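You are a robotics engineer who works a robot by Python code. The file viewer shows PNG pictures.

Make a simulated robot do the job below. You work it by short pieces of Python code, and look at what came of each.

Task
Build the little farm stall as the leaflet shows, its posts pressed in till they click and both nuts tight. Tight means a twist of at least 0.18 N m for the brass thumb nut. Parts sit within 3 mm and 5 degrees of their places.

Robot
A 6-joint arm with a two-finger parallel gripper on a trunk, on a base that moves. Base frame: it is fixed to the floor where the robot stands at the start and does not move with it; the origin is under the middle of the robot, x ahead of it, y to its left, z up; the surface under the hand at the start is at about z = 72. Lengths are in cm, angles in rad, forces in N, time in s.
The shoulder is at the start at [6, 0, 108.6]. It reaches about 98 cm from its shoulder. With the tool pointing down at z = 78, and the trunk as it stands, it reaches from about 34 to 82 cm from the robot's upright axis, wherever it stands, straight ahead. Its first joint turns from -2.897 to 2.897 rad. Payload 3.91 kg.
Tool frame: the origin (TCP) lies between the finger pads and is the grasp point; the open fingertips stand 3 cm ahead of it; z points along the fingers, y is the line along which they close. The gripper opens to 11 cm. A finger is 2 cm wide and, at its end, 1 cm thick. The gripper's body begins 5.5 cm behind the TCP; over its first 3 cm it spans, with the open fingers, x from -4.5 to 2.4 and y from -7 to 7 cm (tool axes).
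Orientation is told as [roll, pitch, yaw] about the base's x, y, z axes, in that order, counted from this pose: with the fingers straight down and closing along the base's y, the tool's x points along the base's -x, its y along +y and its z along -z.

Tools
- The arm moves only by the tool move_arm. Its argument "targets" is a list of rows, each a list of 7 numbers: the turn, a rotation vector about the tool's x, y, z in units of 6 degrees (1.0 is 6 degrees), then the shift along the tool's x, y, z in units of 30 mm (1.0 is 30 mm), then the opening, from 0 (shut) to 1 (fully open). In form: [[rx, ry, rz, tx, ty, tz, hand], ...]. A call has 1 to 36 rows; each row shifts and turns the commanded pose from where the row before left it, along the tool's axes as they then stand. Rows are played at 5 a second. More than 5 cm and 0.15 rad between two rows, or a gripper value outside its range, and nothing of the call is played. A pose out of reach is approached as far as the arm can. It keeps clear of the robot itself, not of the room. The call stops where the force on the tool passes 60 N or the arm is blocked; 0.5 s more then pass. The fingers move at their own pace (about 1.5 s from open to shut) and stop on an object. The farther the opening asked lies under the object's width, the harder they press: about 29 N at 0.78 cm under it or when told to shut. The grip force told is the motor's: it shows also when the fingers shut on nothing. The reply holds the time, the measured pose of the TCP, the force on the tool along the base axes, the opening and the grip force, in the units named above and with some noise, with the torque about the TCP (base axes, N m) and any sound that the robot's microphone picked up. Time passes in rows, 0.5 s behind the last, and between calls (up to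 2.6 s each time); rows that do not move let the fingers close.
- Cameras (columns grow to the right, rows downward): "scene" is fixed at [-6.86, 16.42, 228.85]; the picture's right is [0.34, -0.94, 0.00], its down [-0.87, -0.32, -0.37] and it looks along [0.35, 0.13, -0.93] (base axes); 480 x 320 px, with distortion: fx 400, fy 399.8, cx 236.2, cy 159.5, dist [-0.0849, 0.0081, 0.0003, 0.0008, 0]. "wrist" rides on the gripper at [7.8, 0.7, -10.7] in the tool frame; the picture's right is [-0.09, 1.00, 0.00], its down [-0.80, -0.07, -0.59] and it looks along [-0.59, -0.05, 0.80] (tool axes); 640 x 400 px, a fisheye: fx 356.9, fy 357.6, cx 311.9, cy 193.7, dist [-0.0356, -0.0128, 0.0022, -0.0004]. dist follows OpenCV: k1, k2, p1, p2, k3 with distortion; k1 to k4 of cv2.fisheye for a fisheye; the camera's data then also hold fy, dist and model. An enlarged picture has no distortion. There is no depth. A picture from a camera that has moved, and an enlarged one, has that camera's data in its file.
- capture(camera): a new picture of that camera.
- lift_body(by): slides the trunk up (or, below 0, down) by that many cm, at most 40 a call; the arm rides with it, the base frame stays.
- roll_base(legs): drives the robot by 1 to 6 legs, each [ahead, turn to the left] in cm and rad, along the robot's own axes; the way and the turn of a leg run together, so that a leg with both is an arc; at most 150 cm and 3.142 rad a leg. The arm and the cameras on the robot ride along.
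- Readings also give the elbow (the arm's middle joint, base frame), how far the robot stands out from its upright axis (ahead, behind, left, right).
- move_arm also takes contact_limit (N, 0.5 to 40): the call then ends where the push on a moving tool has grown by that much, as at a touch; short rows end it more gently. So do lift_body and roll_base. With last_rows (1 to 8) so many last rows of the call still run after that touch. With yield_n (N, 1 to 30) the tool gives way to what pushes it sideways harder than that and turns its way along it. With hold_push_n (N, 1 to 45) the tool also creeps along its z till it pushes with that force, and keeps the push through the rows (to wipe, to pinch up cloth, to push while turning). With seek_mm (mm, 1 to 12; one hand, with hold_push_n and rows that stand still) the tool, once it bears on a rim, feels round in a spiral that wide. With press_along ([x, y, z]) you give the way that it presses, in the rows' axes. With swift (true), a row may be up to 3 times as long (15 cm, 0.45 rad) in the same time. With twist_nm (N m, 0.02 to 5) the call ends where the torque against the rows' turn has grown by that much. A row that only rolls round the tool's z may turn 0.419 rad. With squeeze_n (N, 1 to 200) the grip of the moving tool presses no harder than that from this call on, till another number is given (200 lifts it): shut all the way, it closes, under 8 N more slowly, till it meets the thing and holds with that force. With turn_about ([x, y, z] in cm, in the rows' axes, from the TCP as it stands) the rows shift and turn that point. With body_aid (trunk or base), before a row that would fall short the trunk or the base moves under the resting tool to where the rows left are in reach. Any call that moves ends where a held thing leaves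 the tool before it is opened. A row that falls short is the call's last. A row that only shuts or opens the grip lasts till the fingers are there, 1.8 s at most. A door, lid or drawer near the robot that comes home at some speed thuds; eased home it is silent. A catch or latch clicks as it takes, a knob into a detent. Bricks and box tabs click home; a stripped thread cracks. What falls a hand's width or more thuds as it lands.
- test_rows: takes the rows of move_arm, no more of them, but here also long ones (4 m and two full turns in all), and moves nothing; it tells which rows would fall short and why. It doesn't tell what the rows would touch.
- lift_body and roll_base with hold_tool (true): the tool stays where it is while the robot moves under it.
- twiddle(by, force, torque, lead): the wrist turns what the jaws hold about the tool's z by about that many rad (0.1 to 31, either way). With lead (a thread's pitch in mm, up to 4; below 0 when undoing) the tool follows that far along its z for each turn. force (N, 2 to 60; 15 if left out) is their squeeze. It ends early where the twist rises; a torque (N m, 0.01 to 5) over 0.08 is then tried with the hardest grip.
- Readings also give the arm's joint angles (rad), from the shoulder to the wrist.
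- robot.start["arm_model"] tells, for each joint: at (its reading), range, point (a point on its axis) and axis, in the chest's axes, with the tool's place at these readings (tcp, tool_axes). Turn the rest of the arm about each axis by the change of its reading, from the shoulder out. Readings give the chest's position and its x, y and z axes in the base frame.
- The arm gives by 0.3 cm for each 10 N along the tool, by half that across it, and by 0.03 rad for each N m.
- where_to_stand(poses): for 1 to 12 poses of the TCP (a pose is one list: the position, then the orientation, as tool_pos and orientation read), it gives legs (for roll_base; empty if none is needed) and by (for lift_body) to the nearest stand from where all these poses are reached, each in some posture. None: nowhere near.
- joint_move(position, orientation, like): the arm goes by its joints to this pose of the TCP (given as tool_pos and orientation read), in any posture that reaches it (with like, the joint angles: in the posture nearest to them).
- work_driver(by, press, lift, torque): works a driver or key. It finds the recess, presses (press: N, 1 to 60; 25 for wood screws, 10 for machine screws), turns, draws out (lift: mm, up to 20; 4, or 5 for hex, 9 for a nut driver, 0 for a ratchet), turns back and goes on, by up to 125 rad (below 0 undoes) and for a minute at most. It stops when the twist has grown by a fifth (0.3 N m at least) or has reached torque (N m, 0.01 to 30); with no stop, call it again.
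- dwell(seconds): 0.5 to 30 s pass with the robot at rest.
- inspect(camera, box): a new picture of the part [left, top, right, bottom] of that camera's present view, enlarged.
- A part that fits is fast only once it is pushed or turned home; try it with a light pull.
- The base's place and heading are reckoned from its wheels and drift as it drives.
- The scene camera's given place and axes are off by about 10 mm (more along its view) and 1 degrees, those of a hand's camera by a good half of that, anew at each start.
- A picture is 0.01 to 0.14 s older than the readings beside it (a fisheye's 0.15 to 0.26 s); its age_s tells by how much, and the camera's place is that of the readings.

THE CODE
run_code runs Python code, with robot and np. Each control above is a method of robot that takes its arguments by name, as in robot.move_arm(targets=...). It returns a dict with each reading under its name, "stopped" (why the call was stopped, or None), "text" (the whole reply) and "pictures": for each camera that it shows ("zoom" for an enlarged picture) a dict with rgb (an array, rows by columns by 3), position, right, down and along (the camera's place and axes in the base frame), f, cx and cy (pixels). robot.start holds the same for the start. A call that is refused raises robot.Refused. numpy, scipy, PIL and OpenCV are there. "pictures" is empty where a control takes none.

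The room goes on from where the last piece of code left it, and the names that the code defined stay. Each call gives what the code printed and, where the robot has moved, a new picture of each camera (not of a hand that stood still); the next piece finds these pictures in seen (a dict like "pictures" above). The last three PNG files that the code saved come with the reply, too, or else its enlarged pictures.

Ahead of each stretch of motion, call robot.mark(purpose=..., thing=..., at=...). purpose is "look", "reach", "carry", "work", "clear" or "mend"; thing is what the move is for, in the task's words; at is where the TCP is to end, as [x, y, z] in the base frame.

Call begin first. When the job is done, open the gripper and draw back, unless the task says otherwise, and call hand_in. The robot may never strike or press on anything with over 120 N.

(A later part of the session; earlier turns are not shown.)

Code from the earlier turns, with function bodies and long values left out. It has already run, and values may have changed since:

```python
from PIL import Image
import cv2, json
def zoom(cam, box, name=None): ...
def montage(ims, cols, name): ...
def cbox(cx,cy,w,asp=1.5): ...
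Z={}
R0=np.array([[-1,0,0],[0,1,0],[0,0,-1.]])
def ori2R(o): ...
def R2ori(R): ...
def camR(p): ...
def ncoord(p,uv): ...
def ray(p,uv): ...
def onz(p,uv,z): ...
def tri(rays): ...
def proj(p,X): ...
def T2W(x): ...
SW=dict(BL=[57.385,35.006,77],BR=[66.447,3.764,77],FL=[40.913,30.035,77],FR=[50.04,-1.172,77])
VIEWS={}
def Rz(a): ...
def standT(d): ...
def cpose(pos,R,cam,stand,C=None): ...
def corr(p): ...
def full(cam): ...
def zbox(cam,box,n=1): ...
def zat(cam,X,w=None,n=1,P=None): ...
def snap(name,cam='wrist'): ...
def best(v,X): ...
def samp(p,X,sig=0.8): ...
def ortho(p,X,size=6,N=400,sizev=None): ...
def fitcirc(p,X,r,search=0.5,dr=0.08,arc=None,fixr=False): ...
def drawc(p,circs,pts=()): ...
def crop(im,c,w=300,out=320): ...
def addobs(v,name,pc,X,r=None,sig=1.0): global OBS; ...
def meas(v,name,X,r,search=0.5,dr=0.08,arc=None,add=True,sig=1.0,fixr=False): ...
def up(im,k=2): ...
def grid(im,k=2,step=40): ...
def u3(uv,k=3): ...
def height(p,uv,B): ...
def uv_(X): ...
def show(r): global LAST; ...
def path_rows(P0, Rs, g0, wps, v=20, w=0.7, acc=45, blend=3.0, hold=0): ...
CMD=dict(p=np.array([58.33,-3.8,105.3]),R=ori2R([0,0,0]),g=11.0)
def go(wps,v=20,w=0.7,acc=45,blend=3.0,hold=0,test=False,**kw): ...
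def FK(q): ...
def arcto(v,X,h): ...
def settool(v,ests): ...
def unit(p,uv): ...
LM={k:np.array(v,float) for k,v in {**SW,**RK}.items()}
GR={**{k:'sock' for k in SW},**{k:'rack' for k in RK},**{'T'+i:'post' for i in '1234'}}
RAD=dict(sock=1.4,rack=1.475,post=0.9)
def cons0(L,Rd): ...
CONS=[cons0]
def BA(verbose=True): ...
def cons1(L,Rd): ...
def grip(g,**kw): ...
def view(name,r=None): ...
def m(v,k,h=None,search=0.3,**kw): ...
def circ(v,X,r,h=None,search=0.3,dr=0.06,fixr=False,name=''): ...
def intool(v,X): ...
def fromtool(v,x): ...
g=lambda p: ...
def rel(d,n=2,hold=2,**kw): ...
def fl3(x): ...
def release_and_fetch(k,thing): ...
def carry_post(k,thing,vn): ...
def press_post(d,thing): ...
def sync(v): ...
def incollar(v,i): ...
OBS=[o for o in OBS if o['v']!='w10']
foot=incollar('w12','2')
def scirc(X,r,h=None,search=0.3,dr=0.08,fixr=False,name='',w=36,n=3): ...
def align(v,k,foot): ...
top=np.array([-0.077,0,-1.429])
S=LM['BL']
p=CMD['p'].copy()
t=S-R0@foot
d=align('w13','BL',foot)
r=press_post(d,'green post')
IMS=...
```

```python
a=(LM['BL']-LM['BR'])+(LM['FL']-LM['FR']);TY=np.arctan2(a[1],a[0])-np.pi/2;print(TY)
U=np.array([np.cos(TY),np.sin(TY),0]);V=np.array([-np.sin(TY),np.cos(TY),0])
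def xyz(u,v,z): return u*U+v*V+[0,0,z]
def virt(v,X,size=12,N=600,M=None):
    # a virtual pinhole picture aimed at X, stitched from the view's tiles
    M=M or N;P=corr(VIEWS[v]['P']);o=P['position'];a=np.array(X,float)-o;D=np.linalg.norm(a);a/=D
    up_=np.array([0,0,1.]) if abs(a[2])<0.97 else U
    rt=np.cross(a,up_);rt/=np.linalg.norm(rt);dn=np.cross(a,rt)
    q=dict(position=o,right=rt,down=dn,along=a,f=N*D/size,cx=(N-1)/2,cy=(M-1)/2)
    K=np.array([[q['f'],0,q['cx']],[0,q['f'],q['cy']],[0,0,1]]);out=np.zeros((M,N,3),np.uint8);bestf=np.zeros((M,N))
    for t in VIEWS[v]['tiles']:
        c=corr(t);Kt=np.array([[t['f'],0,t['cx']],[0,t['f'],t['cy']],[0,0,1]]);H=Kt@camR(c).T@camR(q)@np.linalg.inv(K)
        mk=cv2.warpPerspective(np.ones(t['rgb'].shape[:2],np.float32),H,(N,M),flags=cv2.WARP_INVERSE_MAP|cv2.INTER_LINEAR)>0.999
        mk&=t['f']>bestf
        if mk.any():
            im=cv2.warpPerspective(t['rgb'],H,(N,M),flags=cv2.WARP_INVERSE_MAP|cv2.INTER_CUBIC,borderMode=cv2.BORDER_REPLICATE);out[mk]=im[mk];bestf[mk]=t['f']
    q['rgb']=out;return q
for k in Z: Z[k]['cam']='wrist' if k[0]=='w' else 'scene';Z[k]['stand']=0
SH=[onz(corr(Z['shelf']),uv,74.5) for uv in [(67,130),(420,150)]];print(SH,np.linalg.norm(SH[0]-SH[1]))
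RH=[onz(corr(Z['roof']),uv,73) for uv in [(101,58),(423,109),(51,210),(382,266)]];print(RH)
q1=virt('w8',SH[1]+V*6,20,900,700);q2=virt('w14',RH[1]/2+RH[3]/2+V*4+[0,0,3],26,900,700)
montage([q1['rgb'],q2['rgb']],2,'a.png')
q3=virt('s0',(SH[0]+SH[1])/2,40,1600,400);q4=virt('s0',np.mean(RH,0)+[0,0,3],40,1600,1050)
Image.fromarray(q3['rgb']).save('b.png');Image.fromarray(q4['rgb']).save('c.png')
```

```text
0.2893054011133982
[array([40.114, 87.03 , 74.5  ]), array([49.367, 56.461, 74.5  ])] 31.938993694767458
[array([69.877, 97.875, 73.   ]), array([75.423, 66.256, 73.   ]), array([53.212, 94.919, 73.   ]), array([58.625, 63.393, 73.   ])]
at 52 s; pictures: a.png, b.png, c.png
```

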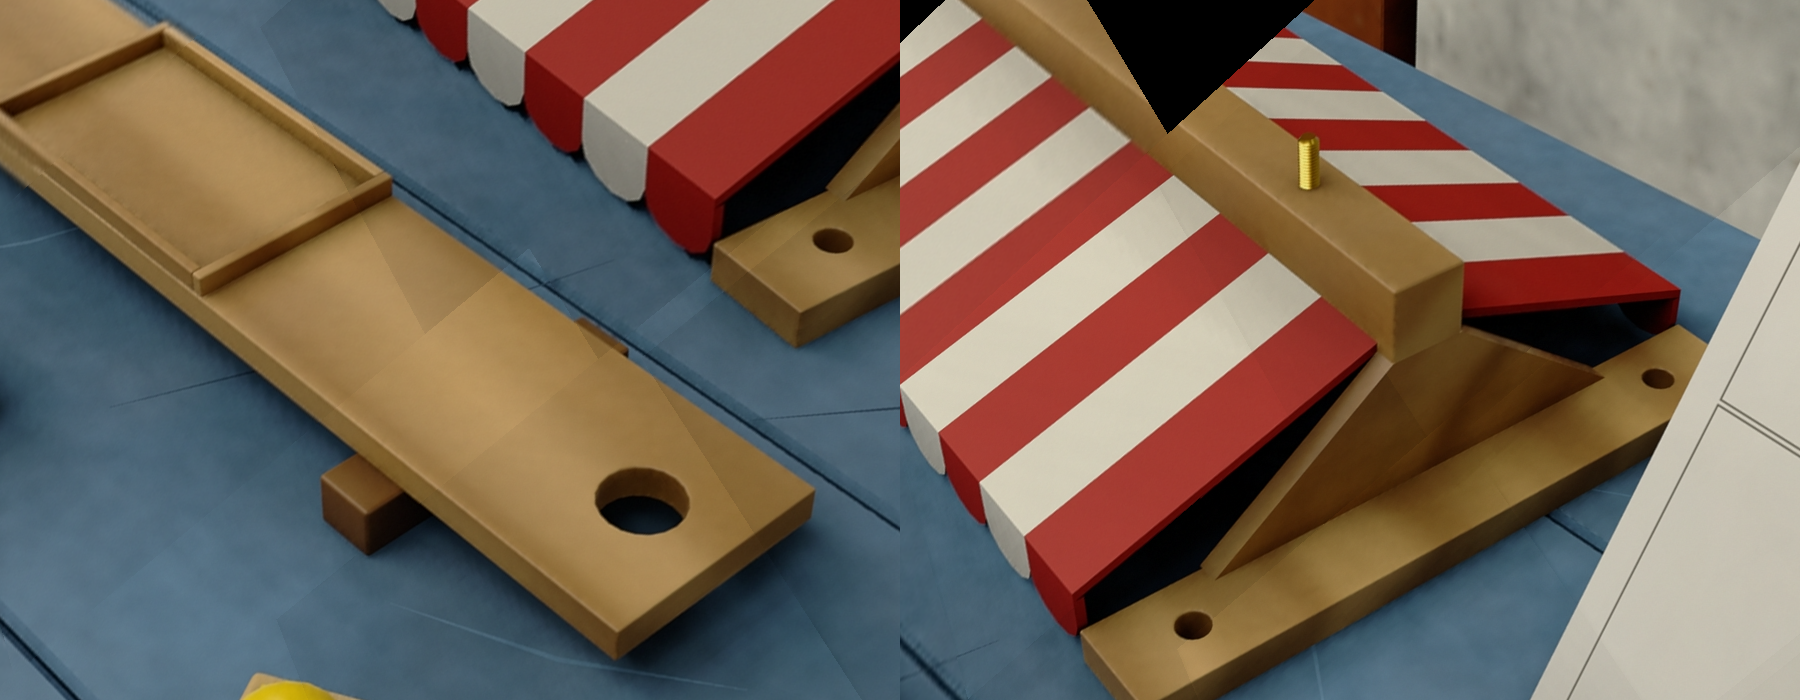

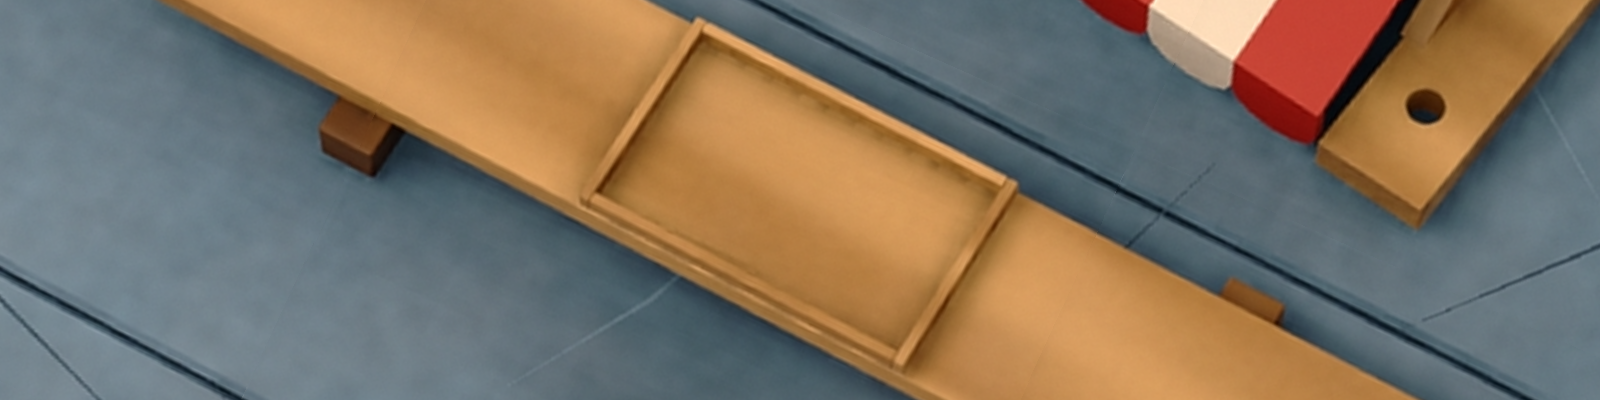

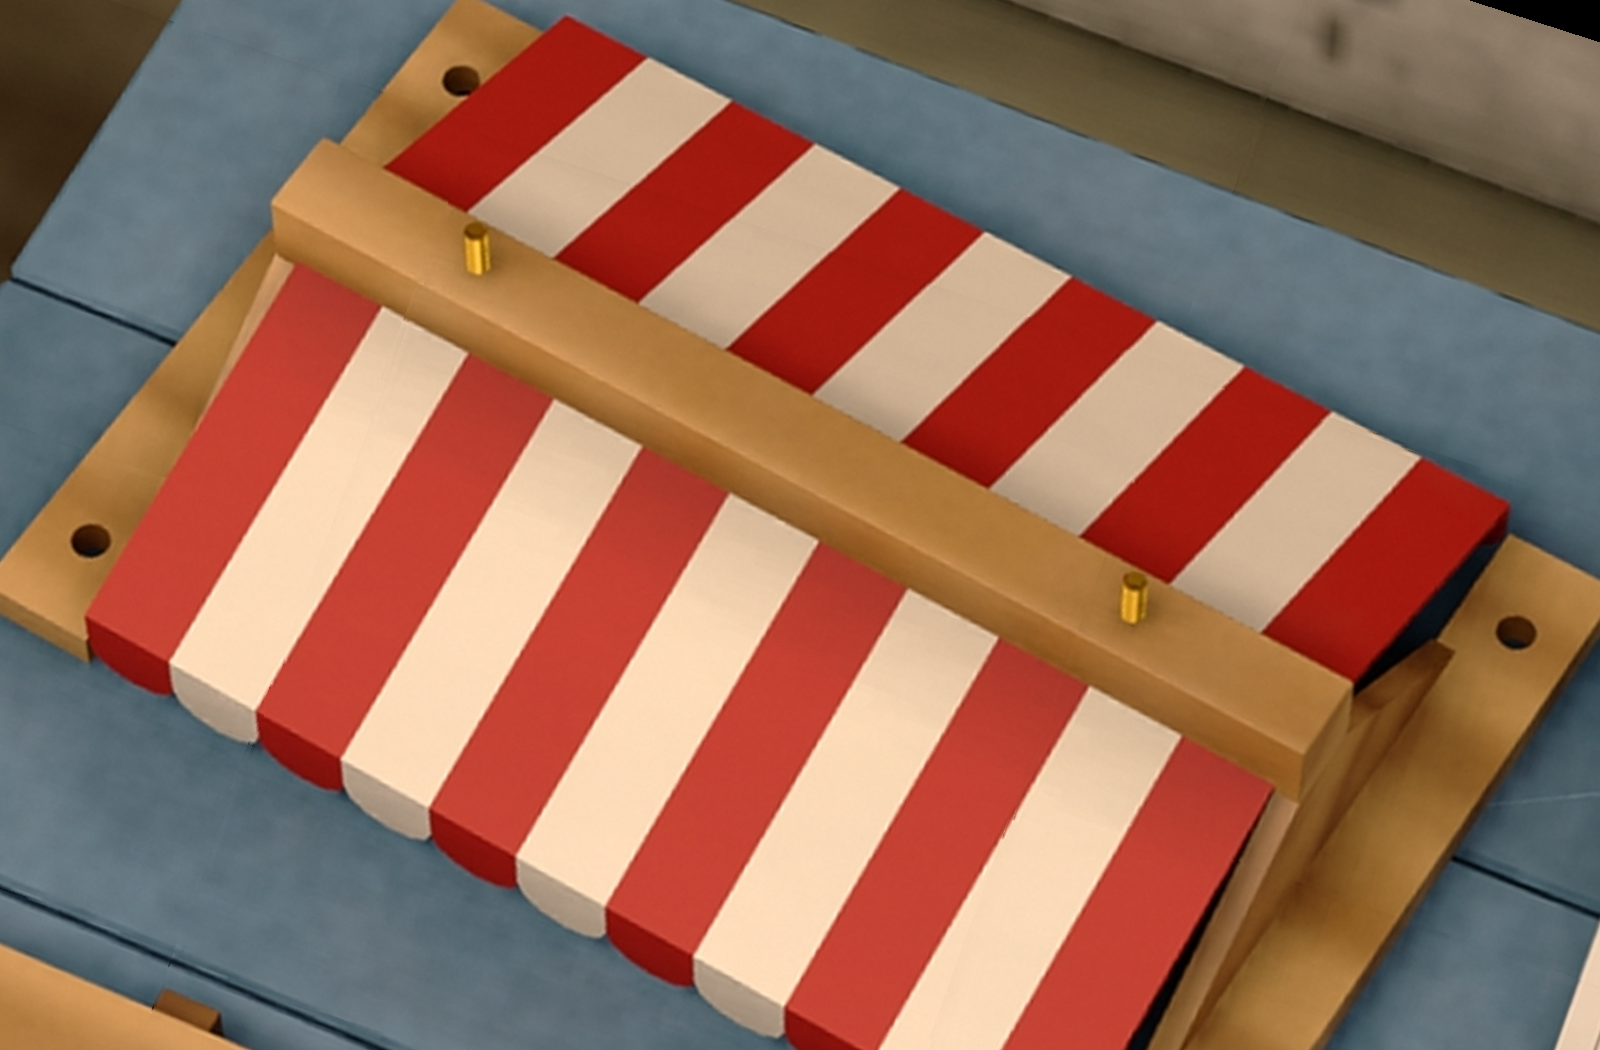

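```python
LM.update(SHL=np.r_[onz(corr(Z['shelf']),(67,130),74.0)],SHR=onz(corr(Z['shelf']),(420,150),74.0))
for n,uv in zip(('HBL','HBR','HFL','HFR'),[(101,58),(423,109),(51,210),(382,266)]): LM[n]=onz(corr(Z['roof']),uv,73.4);GR[n]='rhole'
GR.update(SHL='shole',SHR='shole');RAD.update(shole=1.02,rhole=0.52)
IMS=[m('s0',k,dr=.1) for k in ('SHL','SHR','HBL','HBR','HFL','HFR')]
for v in ('w7','w8'): IMS+=[m(v,'SHR',search=.7,dr=.1),m(v,'HFR',search=.7,dr=.1,sig=2)]
for v in ('w13','w14'): IMS+=[m(v,'HBR',search=.7,dr=.1,sig=1.5),m(v,'HFR',search=.7,dr=.1)]
montage(IMS,5,'a.png')
def cons2(L,Rd):
    e=[(L['SHL'][2]-L['SHR'][2])/.02]
    for a in ('HBR','HFL','HFR'): e.append((L[a][2]-L['HBL'][2])/.02)
    return e
CONS.append(cons2)
BA(['SHL','SHR','HBL','HBR','HFL','HFR'])
for a,b in (('SHL','SHR'),('HBL','HBR'),('HFL','HFR'),('HBL','HFL'),('HBR','HFR')):
    d=LM[a]-LM[b];print(a,b,np.linalg.norm(d),np.arctan2(d[1],d[0])%(np.pi/2))
```

```text
s0 SHL [40.218 87.266 74.   ] r 0.977 err 0.005 ok 1.00 margin 71
s0 SHR [49.544 56.64  74.   ] r 0.973 err 0.005 ok 1.00 margin 102
s0 HBL [69.74 97.65 73.4 ] r 0.485 err 0.005 ok 1.00 margin 138
s0 HBR [75.232 66.189 73.4  ] r 0.495 err 0.009 ok 1.00 margin 63
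s0 HFL [53.068 94.733 73.4  ] r 0.492 err 0.005 ok 1.00 margin 84
s0 HFR [58.528 63.279 73.4  ] r 0.494 err 0.007 ok 1.00 margin 114
w7 SHR [49.628 56.731 74.   ] r 0.982 err 0.005 ok 1.00 margin 194
w7 HFR [58.492 63.089 73.4  ] r 0.483 err 0.006 ok 1.00 margin 144
w8 SHR [49.541 56.725 74.   ] r 0.981 err 0.005 ok 1.00 margin 142
w8 HFR [58.365 63.053 73.4  ] r 0.486 err 0.005 ok 1.00 margin 177
w13 HBR [75.19  66.102 73.4  ] r 0.493 err 0.005 ok 1.00 margin 142
w13 HFR [58.547 63.177 73.4  ] r 0.494 err 0.005 ok 1.00 margin 166
w14 HBR [75.17  66.052 73.4  ] r 0.486 err 0.006 ok 1.00 margin 124
w14 HFR [58.547 63.134 73.4  ] r 0.491 err 0.006 ok 1.00 margin 172
cost 29.5 n 260 
w [ 0.035 -0.085 -0.141] [ 0.043  0.17  -0.04 ] +- [0.019 0.044 0.138] [0.051 0.036 0.041] 
s [ 0.407  0.099 -0.901] [-0.127 -1.075 -0.36 ] +- [0.179 0.212 0.162] 
st {1: array([0., 0., 0.]), 0: array([ 0.017, -0.012, -0.001])} F [0.966 0.063 3.   ] {'post': np.float64(0.898), 'rack': np.float64(1.496), 'rhole': np.float64(0.493), 'shole': np.float64(0.975), 'sock': np.float64(1.397)}
SHL [40.158 87.169 74.202] +- [0.093 0.077 0.149]
SHR [49.476 56.584 74.202] +- [0.082 0.048 0.148]
HBL [69.849 97.761 73.179] +- [0.103 0.091 0.147]
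HBR [75.349 66.259 73.182] +- [0.092 0.058 0.148]
HFL [53.154 94.84  73.179] +- [0.097 0.085 0.148]
HFR [58.619 63.341 73.176] +- [0.083 0.051 0.145]
{'w3': array([ 0.001, -0.015, -0.029]), 'w5': array([ 0.059, -0.006,  0.029]), 'w6': array([ 0.032, -0.034, -0.017]), 'w7': array([-0.029,  0.006,  0.008]), 'w8': array([0.028, 0.004, 0.006]), 'w9': array([-0.018,  0.009, -0.004])}
SHL SHR 31.972622353800165 0.29572999719938564
HBL HBR 31.978122771413048 0.17282213619429543
HFL HFR 31.96871993025345 0.17178821581773374
HBL HFL 16.948669890892376 0.17322501091293552
HBR HFR 16.981723075817953 0.17266951738536007
at 52 s; pictures: a.png
```

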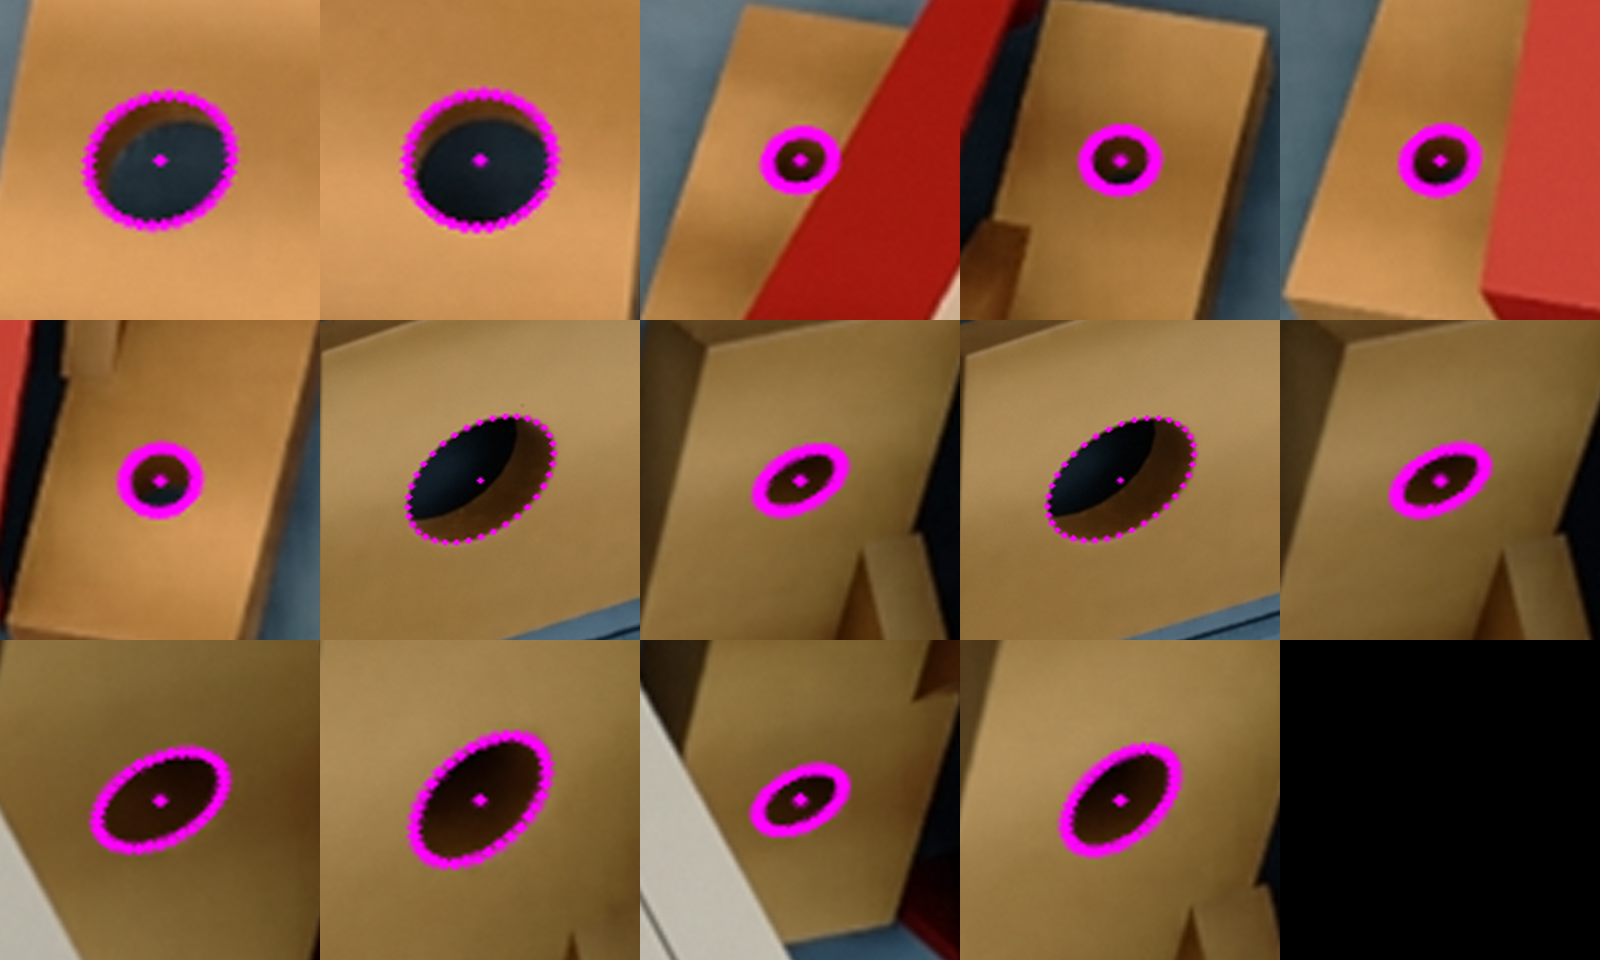

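```python
for q,v in ((q1,'w8'),(q2,'w14'),(q4,'s0')): pass
def tr(*a):
    X,e=tri([ray(p,uv) for p,uv in a]);return X,np.round(e,2)
sc=(LM['SHL']+LM['SHR'])/2;SY=0.2957
def loc(X,c,y): return (np.array(X)-[c[0],c[1],0])@Rz(y)
A=onz(q1,(617,629),74.2);B=onz(q1,(814,491),74.2);print(loc(A,sc,SY),loc(B,sc,SY),height(q1,(617,660),A))
for a,b in (((202,278),(905,361)),((391,178),(1017,181)),((165,25),(699,17))): X,e=tr((q1,a),(q3,b));print('frame',loc(X,sc,SY),e)
rc=np.mean([LM[k] for k in ('HBL','HBR','HFL','HFR')],0);RY=0.1725
for n,a,b in (('ridgeF',(494,292),(1303,756)),('ridgeB',(563,264),(1352,684)),('studbase',(408,185),(1133,613)),('studtop',(409,140),(1135,582)),('canvas',(476,343),(1273,788)),('canvasB',(779,290),(1508,505))):
    X,e=tr((q2,a),(q4,b));print(n,loc(X,rc,RY),e)
print(sc,rc,uv_(sc),uv_(rc))
G=onz(corr(Z['green']),(247,137),75);Y=onz(corr(Z['nuts']),(214,68),75);Rd_=onz(corr(Z['red']),(182,143),75)
QG=[virt(v,G,13,520) for v in ('s0','w13','w8','w5')];QY=[virt(v,Y,13,520) for v in ('s0','w7')];QR=[virt(v,Rd_,13,520) for v in ('s0','w7')]
montage([q['rgb'] for q in QG],2,'a.png');montage([q['rgb'] for q in QY+QR],2,'b.png')
bc=np.mean([LM[k] for k in SW],0)
QF=[virt(v,np.r_[(bc-6*U+s*6.8*V)[:2],75.7],14,520) for s in (1,-1) for v in ('s0','w8','w5')]
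montage([q['rgb'] for q in QF],3,'c.png')
```

```text
[ -2.926 -18.136  74.2  ] [  2.822 -18.207  74.2  ] (np.float64(73.27887557613673), array([ 0.041, -0.026]))
frame [-2.792 -4.63  74.724] [0.05 0.05]
frame [ 2.957 -4.571 74.668] [0.04 0.04]
frame [ 2.926  4.662 74.65 ] [0.07 0.07]
ridgeF [ -1.23  -14.983  80.182] [0.02 0.02]
ridgeB [  1.18  -14.928  80.032] [0. 0.]
studbase [-0.017 -9.497 80.186] [0.02 0.02]
studtop [-0.003 -9.509 81.649] [0.02 0.02]
canvas [ -1.272 -14.309  78.09 ] [0.02 0.02]
canvasB [ 10.919 -14.276  74.495] [0. 0.]
[44.817 71.876 74.202] [64.243 80.55  73.179] [63.46  56.104 74.202] [84.553 58.875 73.179]
at 52 s; pictures: a.png, b.png, c.png
```

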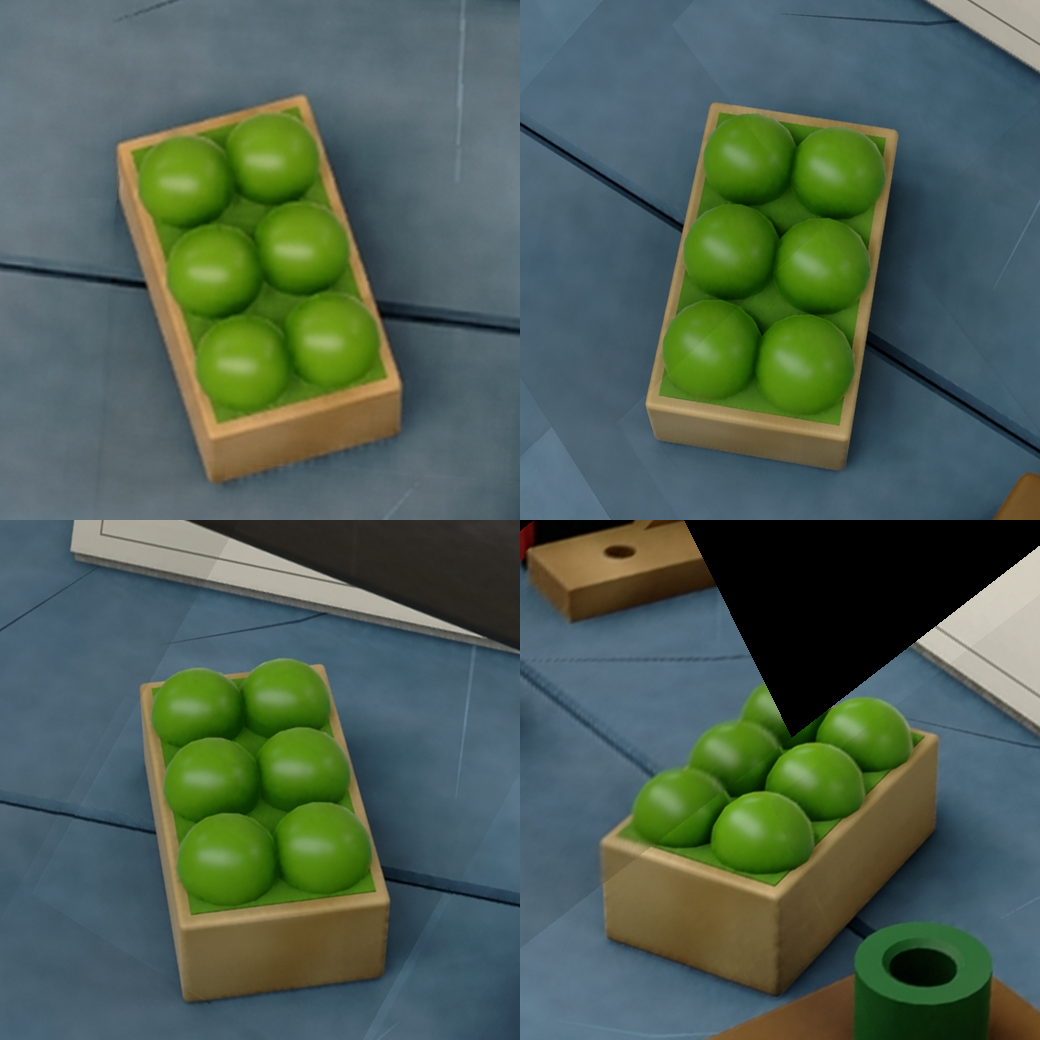

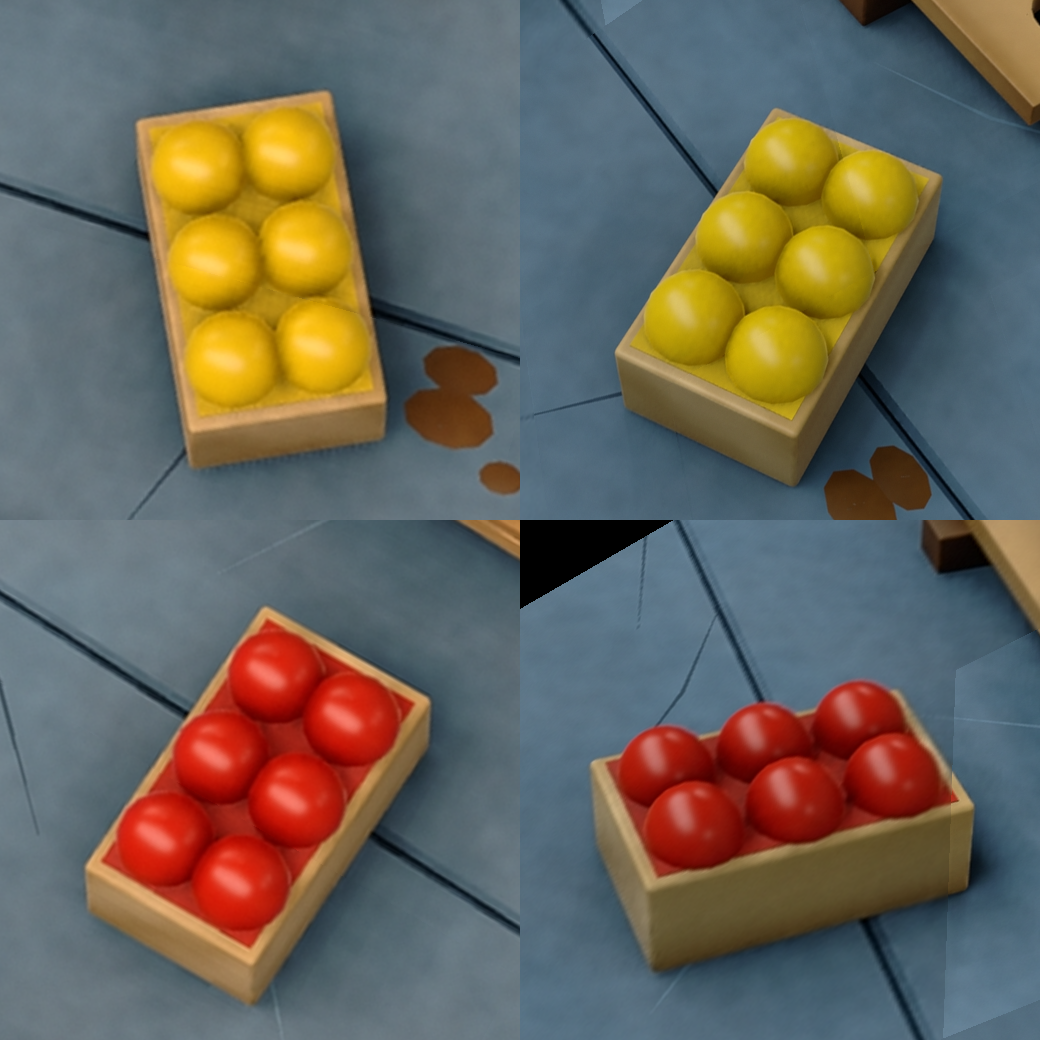

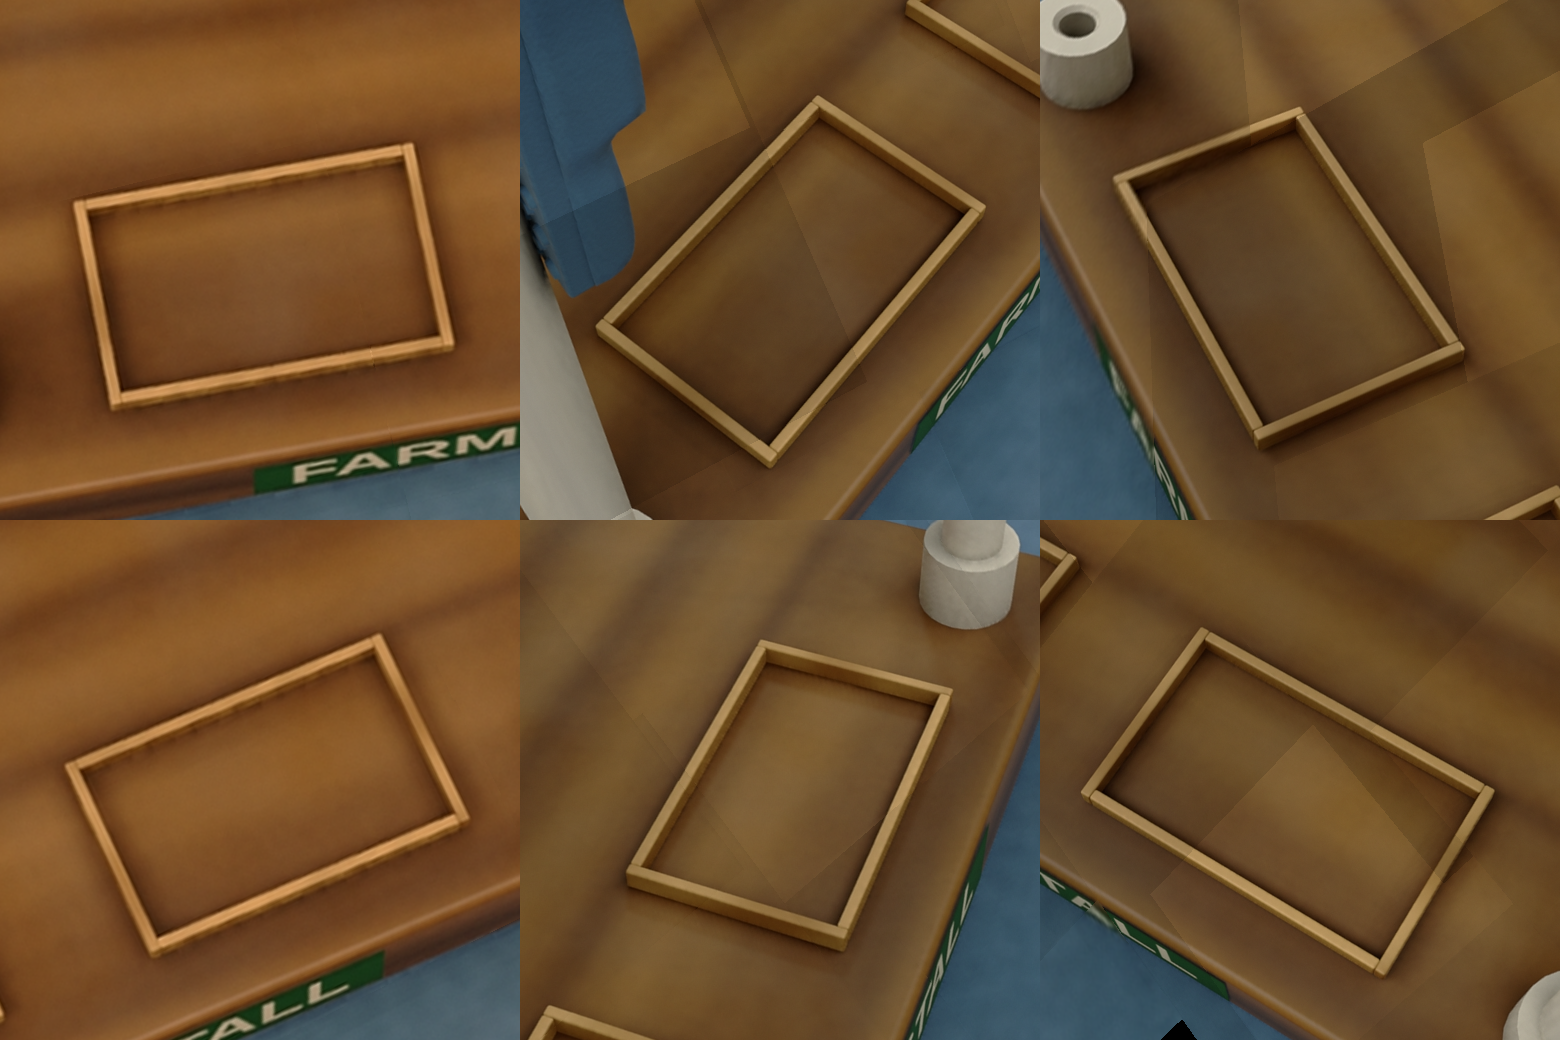

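```python
def rect(P):
    P=np.array(P);c=P.mean(0);a=(P[0]-P[3]+P[1]-P[2])/2;b=(P[0]-P[1]+P[3]-P[2])/2
    la,lb=np.linalg.norm(a),np.linalg.norm(b)
    y1=np.arctan2(a[1],a[0]);y2=np.arctan2(b[1],b[0])-np.pi/2
    return c,round((y1*la**2+y2*lb**2)/(la**2+lb**2),4),round(la,2),round(lb,2)
gs=[(118,146),(304,96),(401,384),(210,437)];g13=[(191,103),(378,131),(330,434),(127,404)]
print([tr((QG[0],a),(QG[1],b),(QG[2],c)) for a,b,c in zip(gs,g13,[(141,166),(324,144),(389,378),(181,406)])])
print([tr((QG[0],a),(QG[1],b),(QG[3],c)) for a,b,c in zip(gs[1:],g13[1:],[(418,215),(258,378),(81,321)])])
X=onz(QG[3],(258,378),75.0);print(height(QG[3],(257,476),X))
CRATE={}
for n,q,P in (('green',QG[0],gs),('green2',QG[1],g13),('yellow',QY[0],[(137,121),(330,91),(386,399),(189,429)]),('yellow2',QY[1],[(255,108),(422,176),(277,433),(95,351)]),('red',QR[0],[(264,86),(431,178),(253,441),(86,345)]),('red2',QR[1],[(380,171),(454,285),(131,368),(70,242)])):
    CRATE[n]=rect([onz(q,p,75.0) for p in P]);print(n,CRATE[n])
FP=[[(74,202),(413,143),(453,344),(111,405)],[(76,326),(298,96),(466,206),(250,465)],[(261,107),(423,346),(218,437),(74,179)],
    [(66,246),(381,114),(468,298),(154,432)],[(108,350),(241,119),(432,169),(327,417)],[(162,108),(454,270),(344,454),(41,276)]]
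for j in (0,3):
    P=[tr(*[(QF[j+i],FP[j+i][c]) for i in range(3)]) for c in range(4)];print([p[1].max() for p in P]);R_=rect([p[0] for p in P]);print(R_,loc(R_[0],bc,TY))
LM.update(GL=onz(corr(Z['sign']),(46,161),72.4),GRt=onz(corr(Z['sign']),(405,184),72.4));print(LM['GL'],LM['GRt'],np.linalg.norm(LM['GL']-LM['GRt']))
SG=[LM.pop('GL'),LM.pop('GRt')]
NUT=[onz(corr(Z['nuts']),uv,73) for uv in [(105,233),(388,220)]];print(NUT,[uv_(n) for n in NUT],uv_((SG[0]+SG[1])/2))
pn=[zat('scene',n,18,4) for n in NUT];montage([p['rgb'] for p in pn],2,'a.png')
psg=zat('scene',(SG[0]+SG[1])/2,60,4);Image.fromarray(up(psg['rgb'],3)).save('b.png')
```

```text
[(array([59.378, 50.622, 74.799]), array([0.02, 0.04, 0.02])), (array([62.642, 46.916, 74.836]), array([0.03, 0.02, 0.02])), (array([56.445, 41.457, 74.753]), array([0.04, 0.03, 0.01])), (array([53.111, 45.121, 74.809]), array([0.01, 0.01, 0.01]))]
[(array([62.622, 46.923, 74.849]), array([0.01, 0.03, 0.02])), (array([56.395, 41.453, 74.778]), array([0.04, 0.07, 0.08])), (array([53.101, 45.126, 74.773]), array([0.02, 0.02, 0.04]))]
(np.float64(72.15693015185943), array([-0.023,  0.008]))
green (array([57.796, 45.974, 75.   ]), np.float64(0.7226), np.float64(8.31), np.float64(4.92))
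green2 (array([57.856, 45.988, 75.   ]), np.float64(0.7252), np.float64(8.28), np.float64(4.93))
yellow (array([39.206, 50.38 , 75.   ]), np.float64(0.8031), np.float64(8.33), np.float64(4.94))
yellow2 (array([39.295, 50.327, 75.   ]), np.float64(0.8046), np.float64(8.3), np.float64(4.87))
red (array([33.159, 67.556, 75.   ]), np.float64(0.3507), np.float64(8.37), np.float64(4.89))
red2 (array([33.237, 67.43 , 75.   ]), np.float64(0.3514), np.float64(8.39), np.float64(4.79))
[np.float64(0.02), np.float64(0.05), np.float64(0.02), np.float64(0.04)]
(array([45.241, 21.375, 76.076]), np.float64(0.2855), np.float64(5.81), np.float64(9.27)) [-6.547  6.818 76.076]
[np.float64(0.03), np.float64(0.03), np.float64(0.03), np.float64(0.05)]
(array([49.1  ,  8.314, 76.11 ]), np.float64(0.2921), np.float64(5.8), np.float64(9.24)) [-6.574 -6.801 76.11 ]
[17.159 83.292 72.4  ] [22.631 65.079 72.4  ] 19.01706282795532
[array([28.504, 52.817, 73.   ]), array([34.793, 38.151, 73.   ])] [array([42.388, 42.49 , 73.   ]), array([44.231, 26.639, 73.   ])] [40.233 65.427 72.4  ]
at 52 s; pictures: a.png, b.png
```

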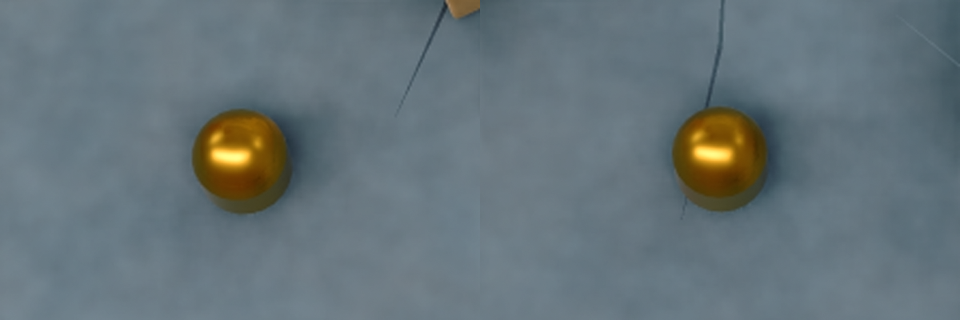

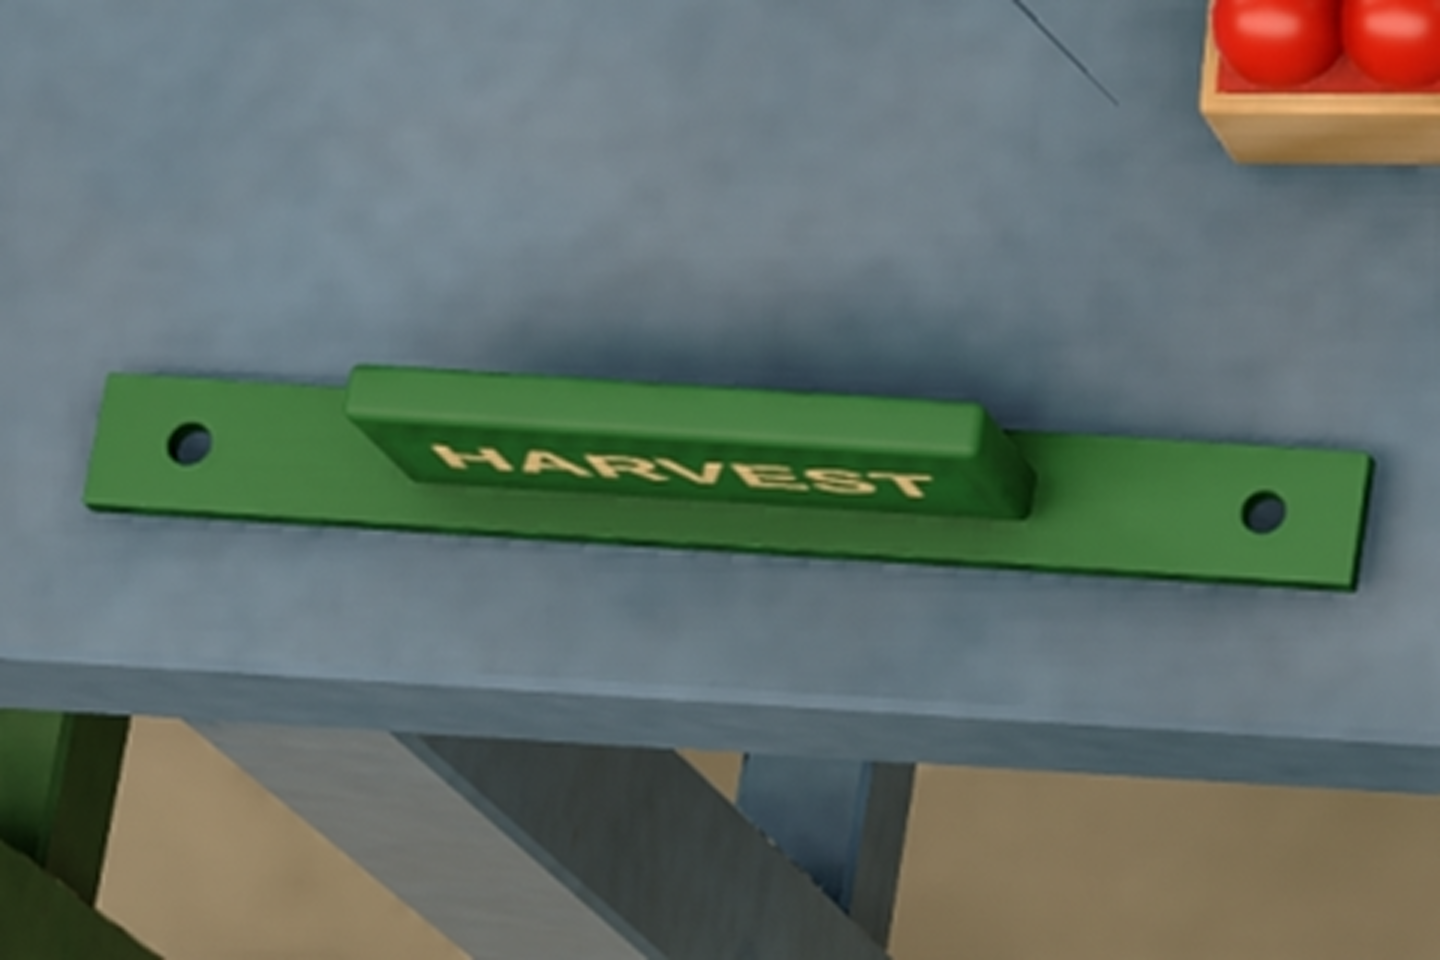

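```python
sync('w14');p=CMD['p'].copy()
robot.mark(purpose='clear',thing='green post',at=fl3([p[0],p[1],105]))
r=grip(4.0)
CMD['p']=np.array(r['tool_pos']);CMD['R']=ori2R(np.array(r['orientation'])-[0,0.002,0])
YS=SY+np.pi/2
robot.mark(purpose='reach',thing='shelf',at=fl3([sc[0],sc[1],75.9]))
r=go([([p[0],p[1],101,],0,4.5,14),([p[0],p[1],105.5],0.15,5.5,14),(xyz(63.5,37,105.5),YS,8.5)],blend=[1,2.2],hold=2,w=0.7)
assert not r['stopped']
view('w15')
IMS=[m('w15',k,search=.6,dr=.1) for k in ('SHL','SHR','HFR','HBR')]
montage(IMS,4,'a.png')
```

```text
t: 52.4 | tool_pos: [57.01, 34.55, 95.04] | orientation: [0.002, -0.001, 0.0] | contact_force: [0.4, -0.7, 0.0] | mean force: [-0.24, -0.08, 0.09] | ft_torque: [-0.01, -0.03, 0.02] | grip_width: 3.99 | finger_force: 0.0 | joint angles: [-0.682, 0.609, 0.0, 1.754, 0.002, 0.778, 0.681] | joints allow a turn about the tool's z of: [2.269, -3.665] | trunk travel left (down, up): [-51.1, 9.9] | robot x, y, heading: [8.87, -0.14, -0.002] | chest position: [8.53, 0.07, 108.58] | stopped: None
t: 57.1 | tool_pos: [50.39, 53.5, 105.53] | orientation: [0.01, 0.0, 1.868] | contact_force: [0.7, -0.4, 0.0] | mean force: [0.06, -0.02, 0.05] | ft_torque: [0.01, 0.0, 0.0] | grip_width: 8.49 | finger_force: 0.1 | joint angles: [-0.979, 0.705, 0.0, 1.255, 0.007, 1.189, -0.892] | joints allow a turn about the tool's z of: [3.84, -2.094] | trunk travel left (down, up): [-51.1, 9.9] | robot x, y, heading: [8.87, -0.14, -0.002] | chest position: [8.53, 0.06, 108.58] | stopped: None
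23 rows; off aim [ 0.085 -0.078  0.03 ] [-0.003  0.01   0.002]
w15 tool [ 50.317  53.434 105.583] [ 0.008 -0.004  1.869] dev [[-0.09, -0.11, 0.08], [0.07, 0.07, -0.05], [0.02, 0.04, -0.03]]
w15 SHL [39.98  87.338 74.202] r 0.983 err 0.005 ok 1.00 margin 156
w15 SHR [49.416 56.669 74.202] r 0.979 err 0.005 ok 1.00 margin 178
w15 HFR [58.563 63.452 73.176] r 0.499 err 0.005 ok 1.00 margin 128
w15 HBR [75.254 66.399 73.182] r 0.497 err 0.005 ok 1.00 margin 179
at 57 s; pictures: scene, wrist, a.png
```

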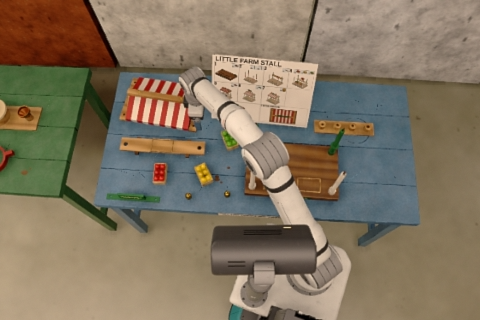

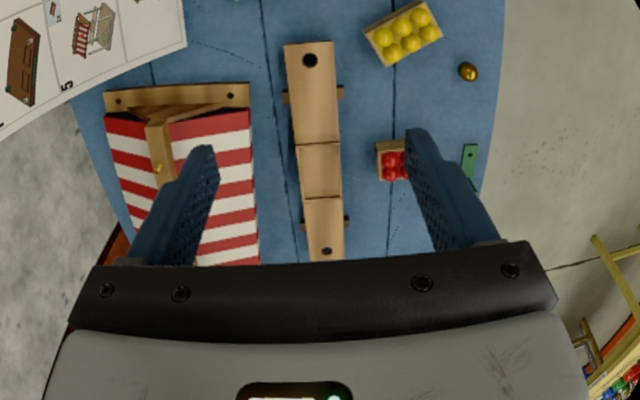

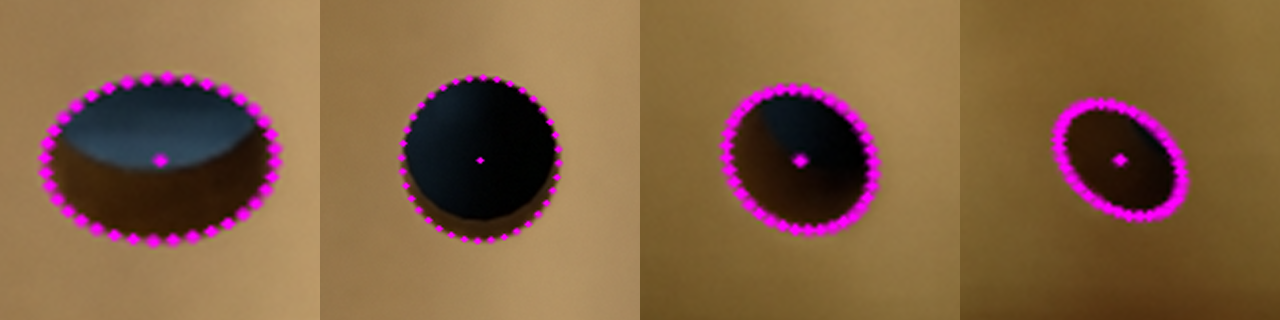

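```python
BA(['SHL','SHR','BL','BR'])
r=show(robot.roll_base(legs=[[0,1.722],[36.3,0]],hold_tool=True))
print(r['chest axes'],r['stands out'])
```

```text
cost 35.6 n 276 
w [ 0.039 -0.069 -0.206] [ 0.081  0.158 -0.036] +- [0.018 0.041 0.087] [0.041 0.034 0.036] 
s [ 0.471  0.062 -1.002] [-0.146 -1.105 -0.364] +- [0.169 0.175 0.111] 
st {1: array([0., 0., 0.]), 0: array([ 0.018, -0.012, -0.001])} F [0.97  0.08  3.001] {'post': np.float64(0.898), 'rack': np.float64(1.496), 'rhole': np.float64(0.495), 'shole': np.float64(0.977), 'sock': np.float64(1.398)}
SHL [40.088 87.182 74.276] +- [0.056 0.061 0.112]
SHR [49.431 56.591 74.264] +- [0.042 0.036 0.11 ]
BL [57.004 34.468 77.764] +- [0.035 0.023 0.095]
BR [66.134  3.802 77.765] +- [0.039 0.023 0.095]
{'w3': array([-0.002, -0.013, -0.034]), 'w5': array([ 0.056, -0.008,  0.036]), 'w6': array([ 0.029, -0.03 , -0.016]), 'w7': array([-0.029,  0.007,  0.017]), 'w8': array([0.026, 0.005, 0.015]), 'w9': array([-0.02 ,  0.007, -0.006])}
t: 79.1 | tool_pos: [49.08, 54.39, 105.4] | orientation: [0.008, 0.0, 1.885] | contact_force: [-0.4, 1.0, -0.1] | ft_torque: [-0.03, 0.0, 0.0] | grip_width: 8.49 | finger_force: 0.1 | joint angles: [1.461, 0.239, 0.0, 2.018, 0.0, 0.894, -1.618] | trunk travel left (down, up): [-51.1, 9.9] | robot x, y, heading: [7.65, 36.69, 1.724] | chest position: [7.62, 36.87, 108.52] | stopped: None
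[[-0.1563, 0.9877, -0.0001], [-0.9877, -0.1563, 0.0001], [0.0001, 0.0002, 1.0]] [26.0, 26.0, 26.8, 49.8]
at 79 s; pictures: scene, wrist
```

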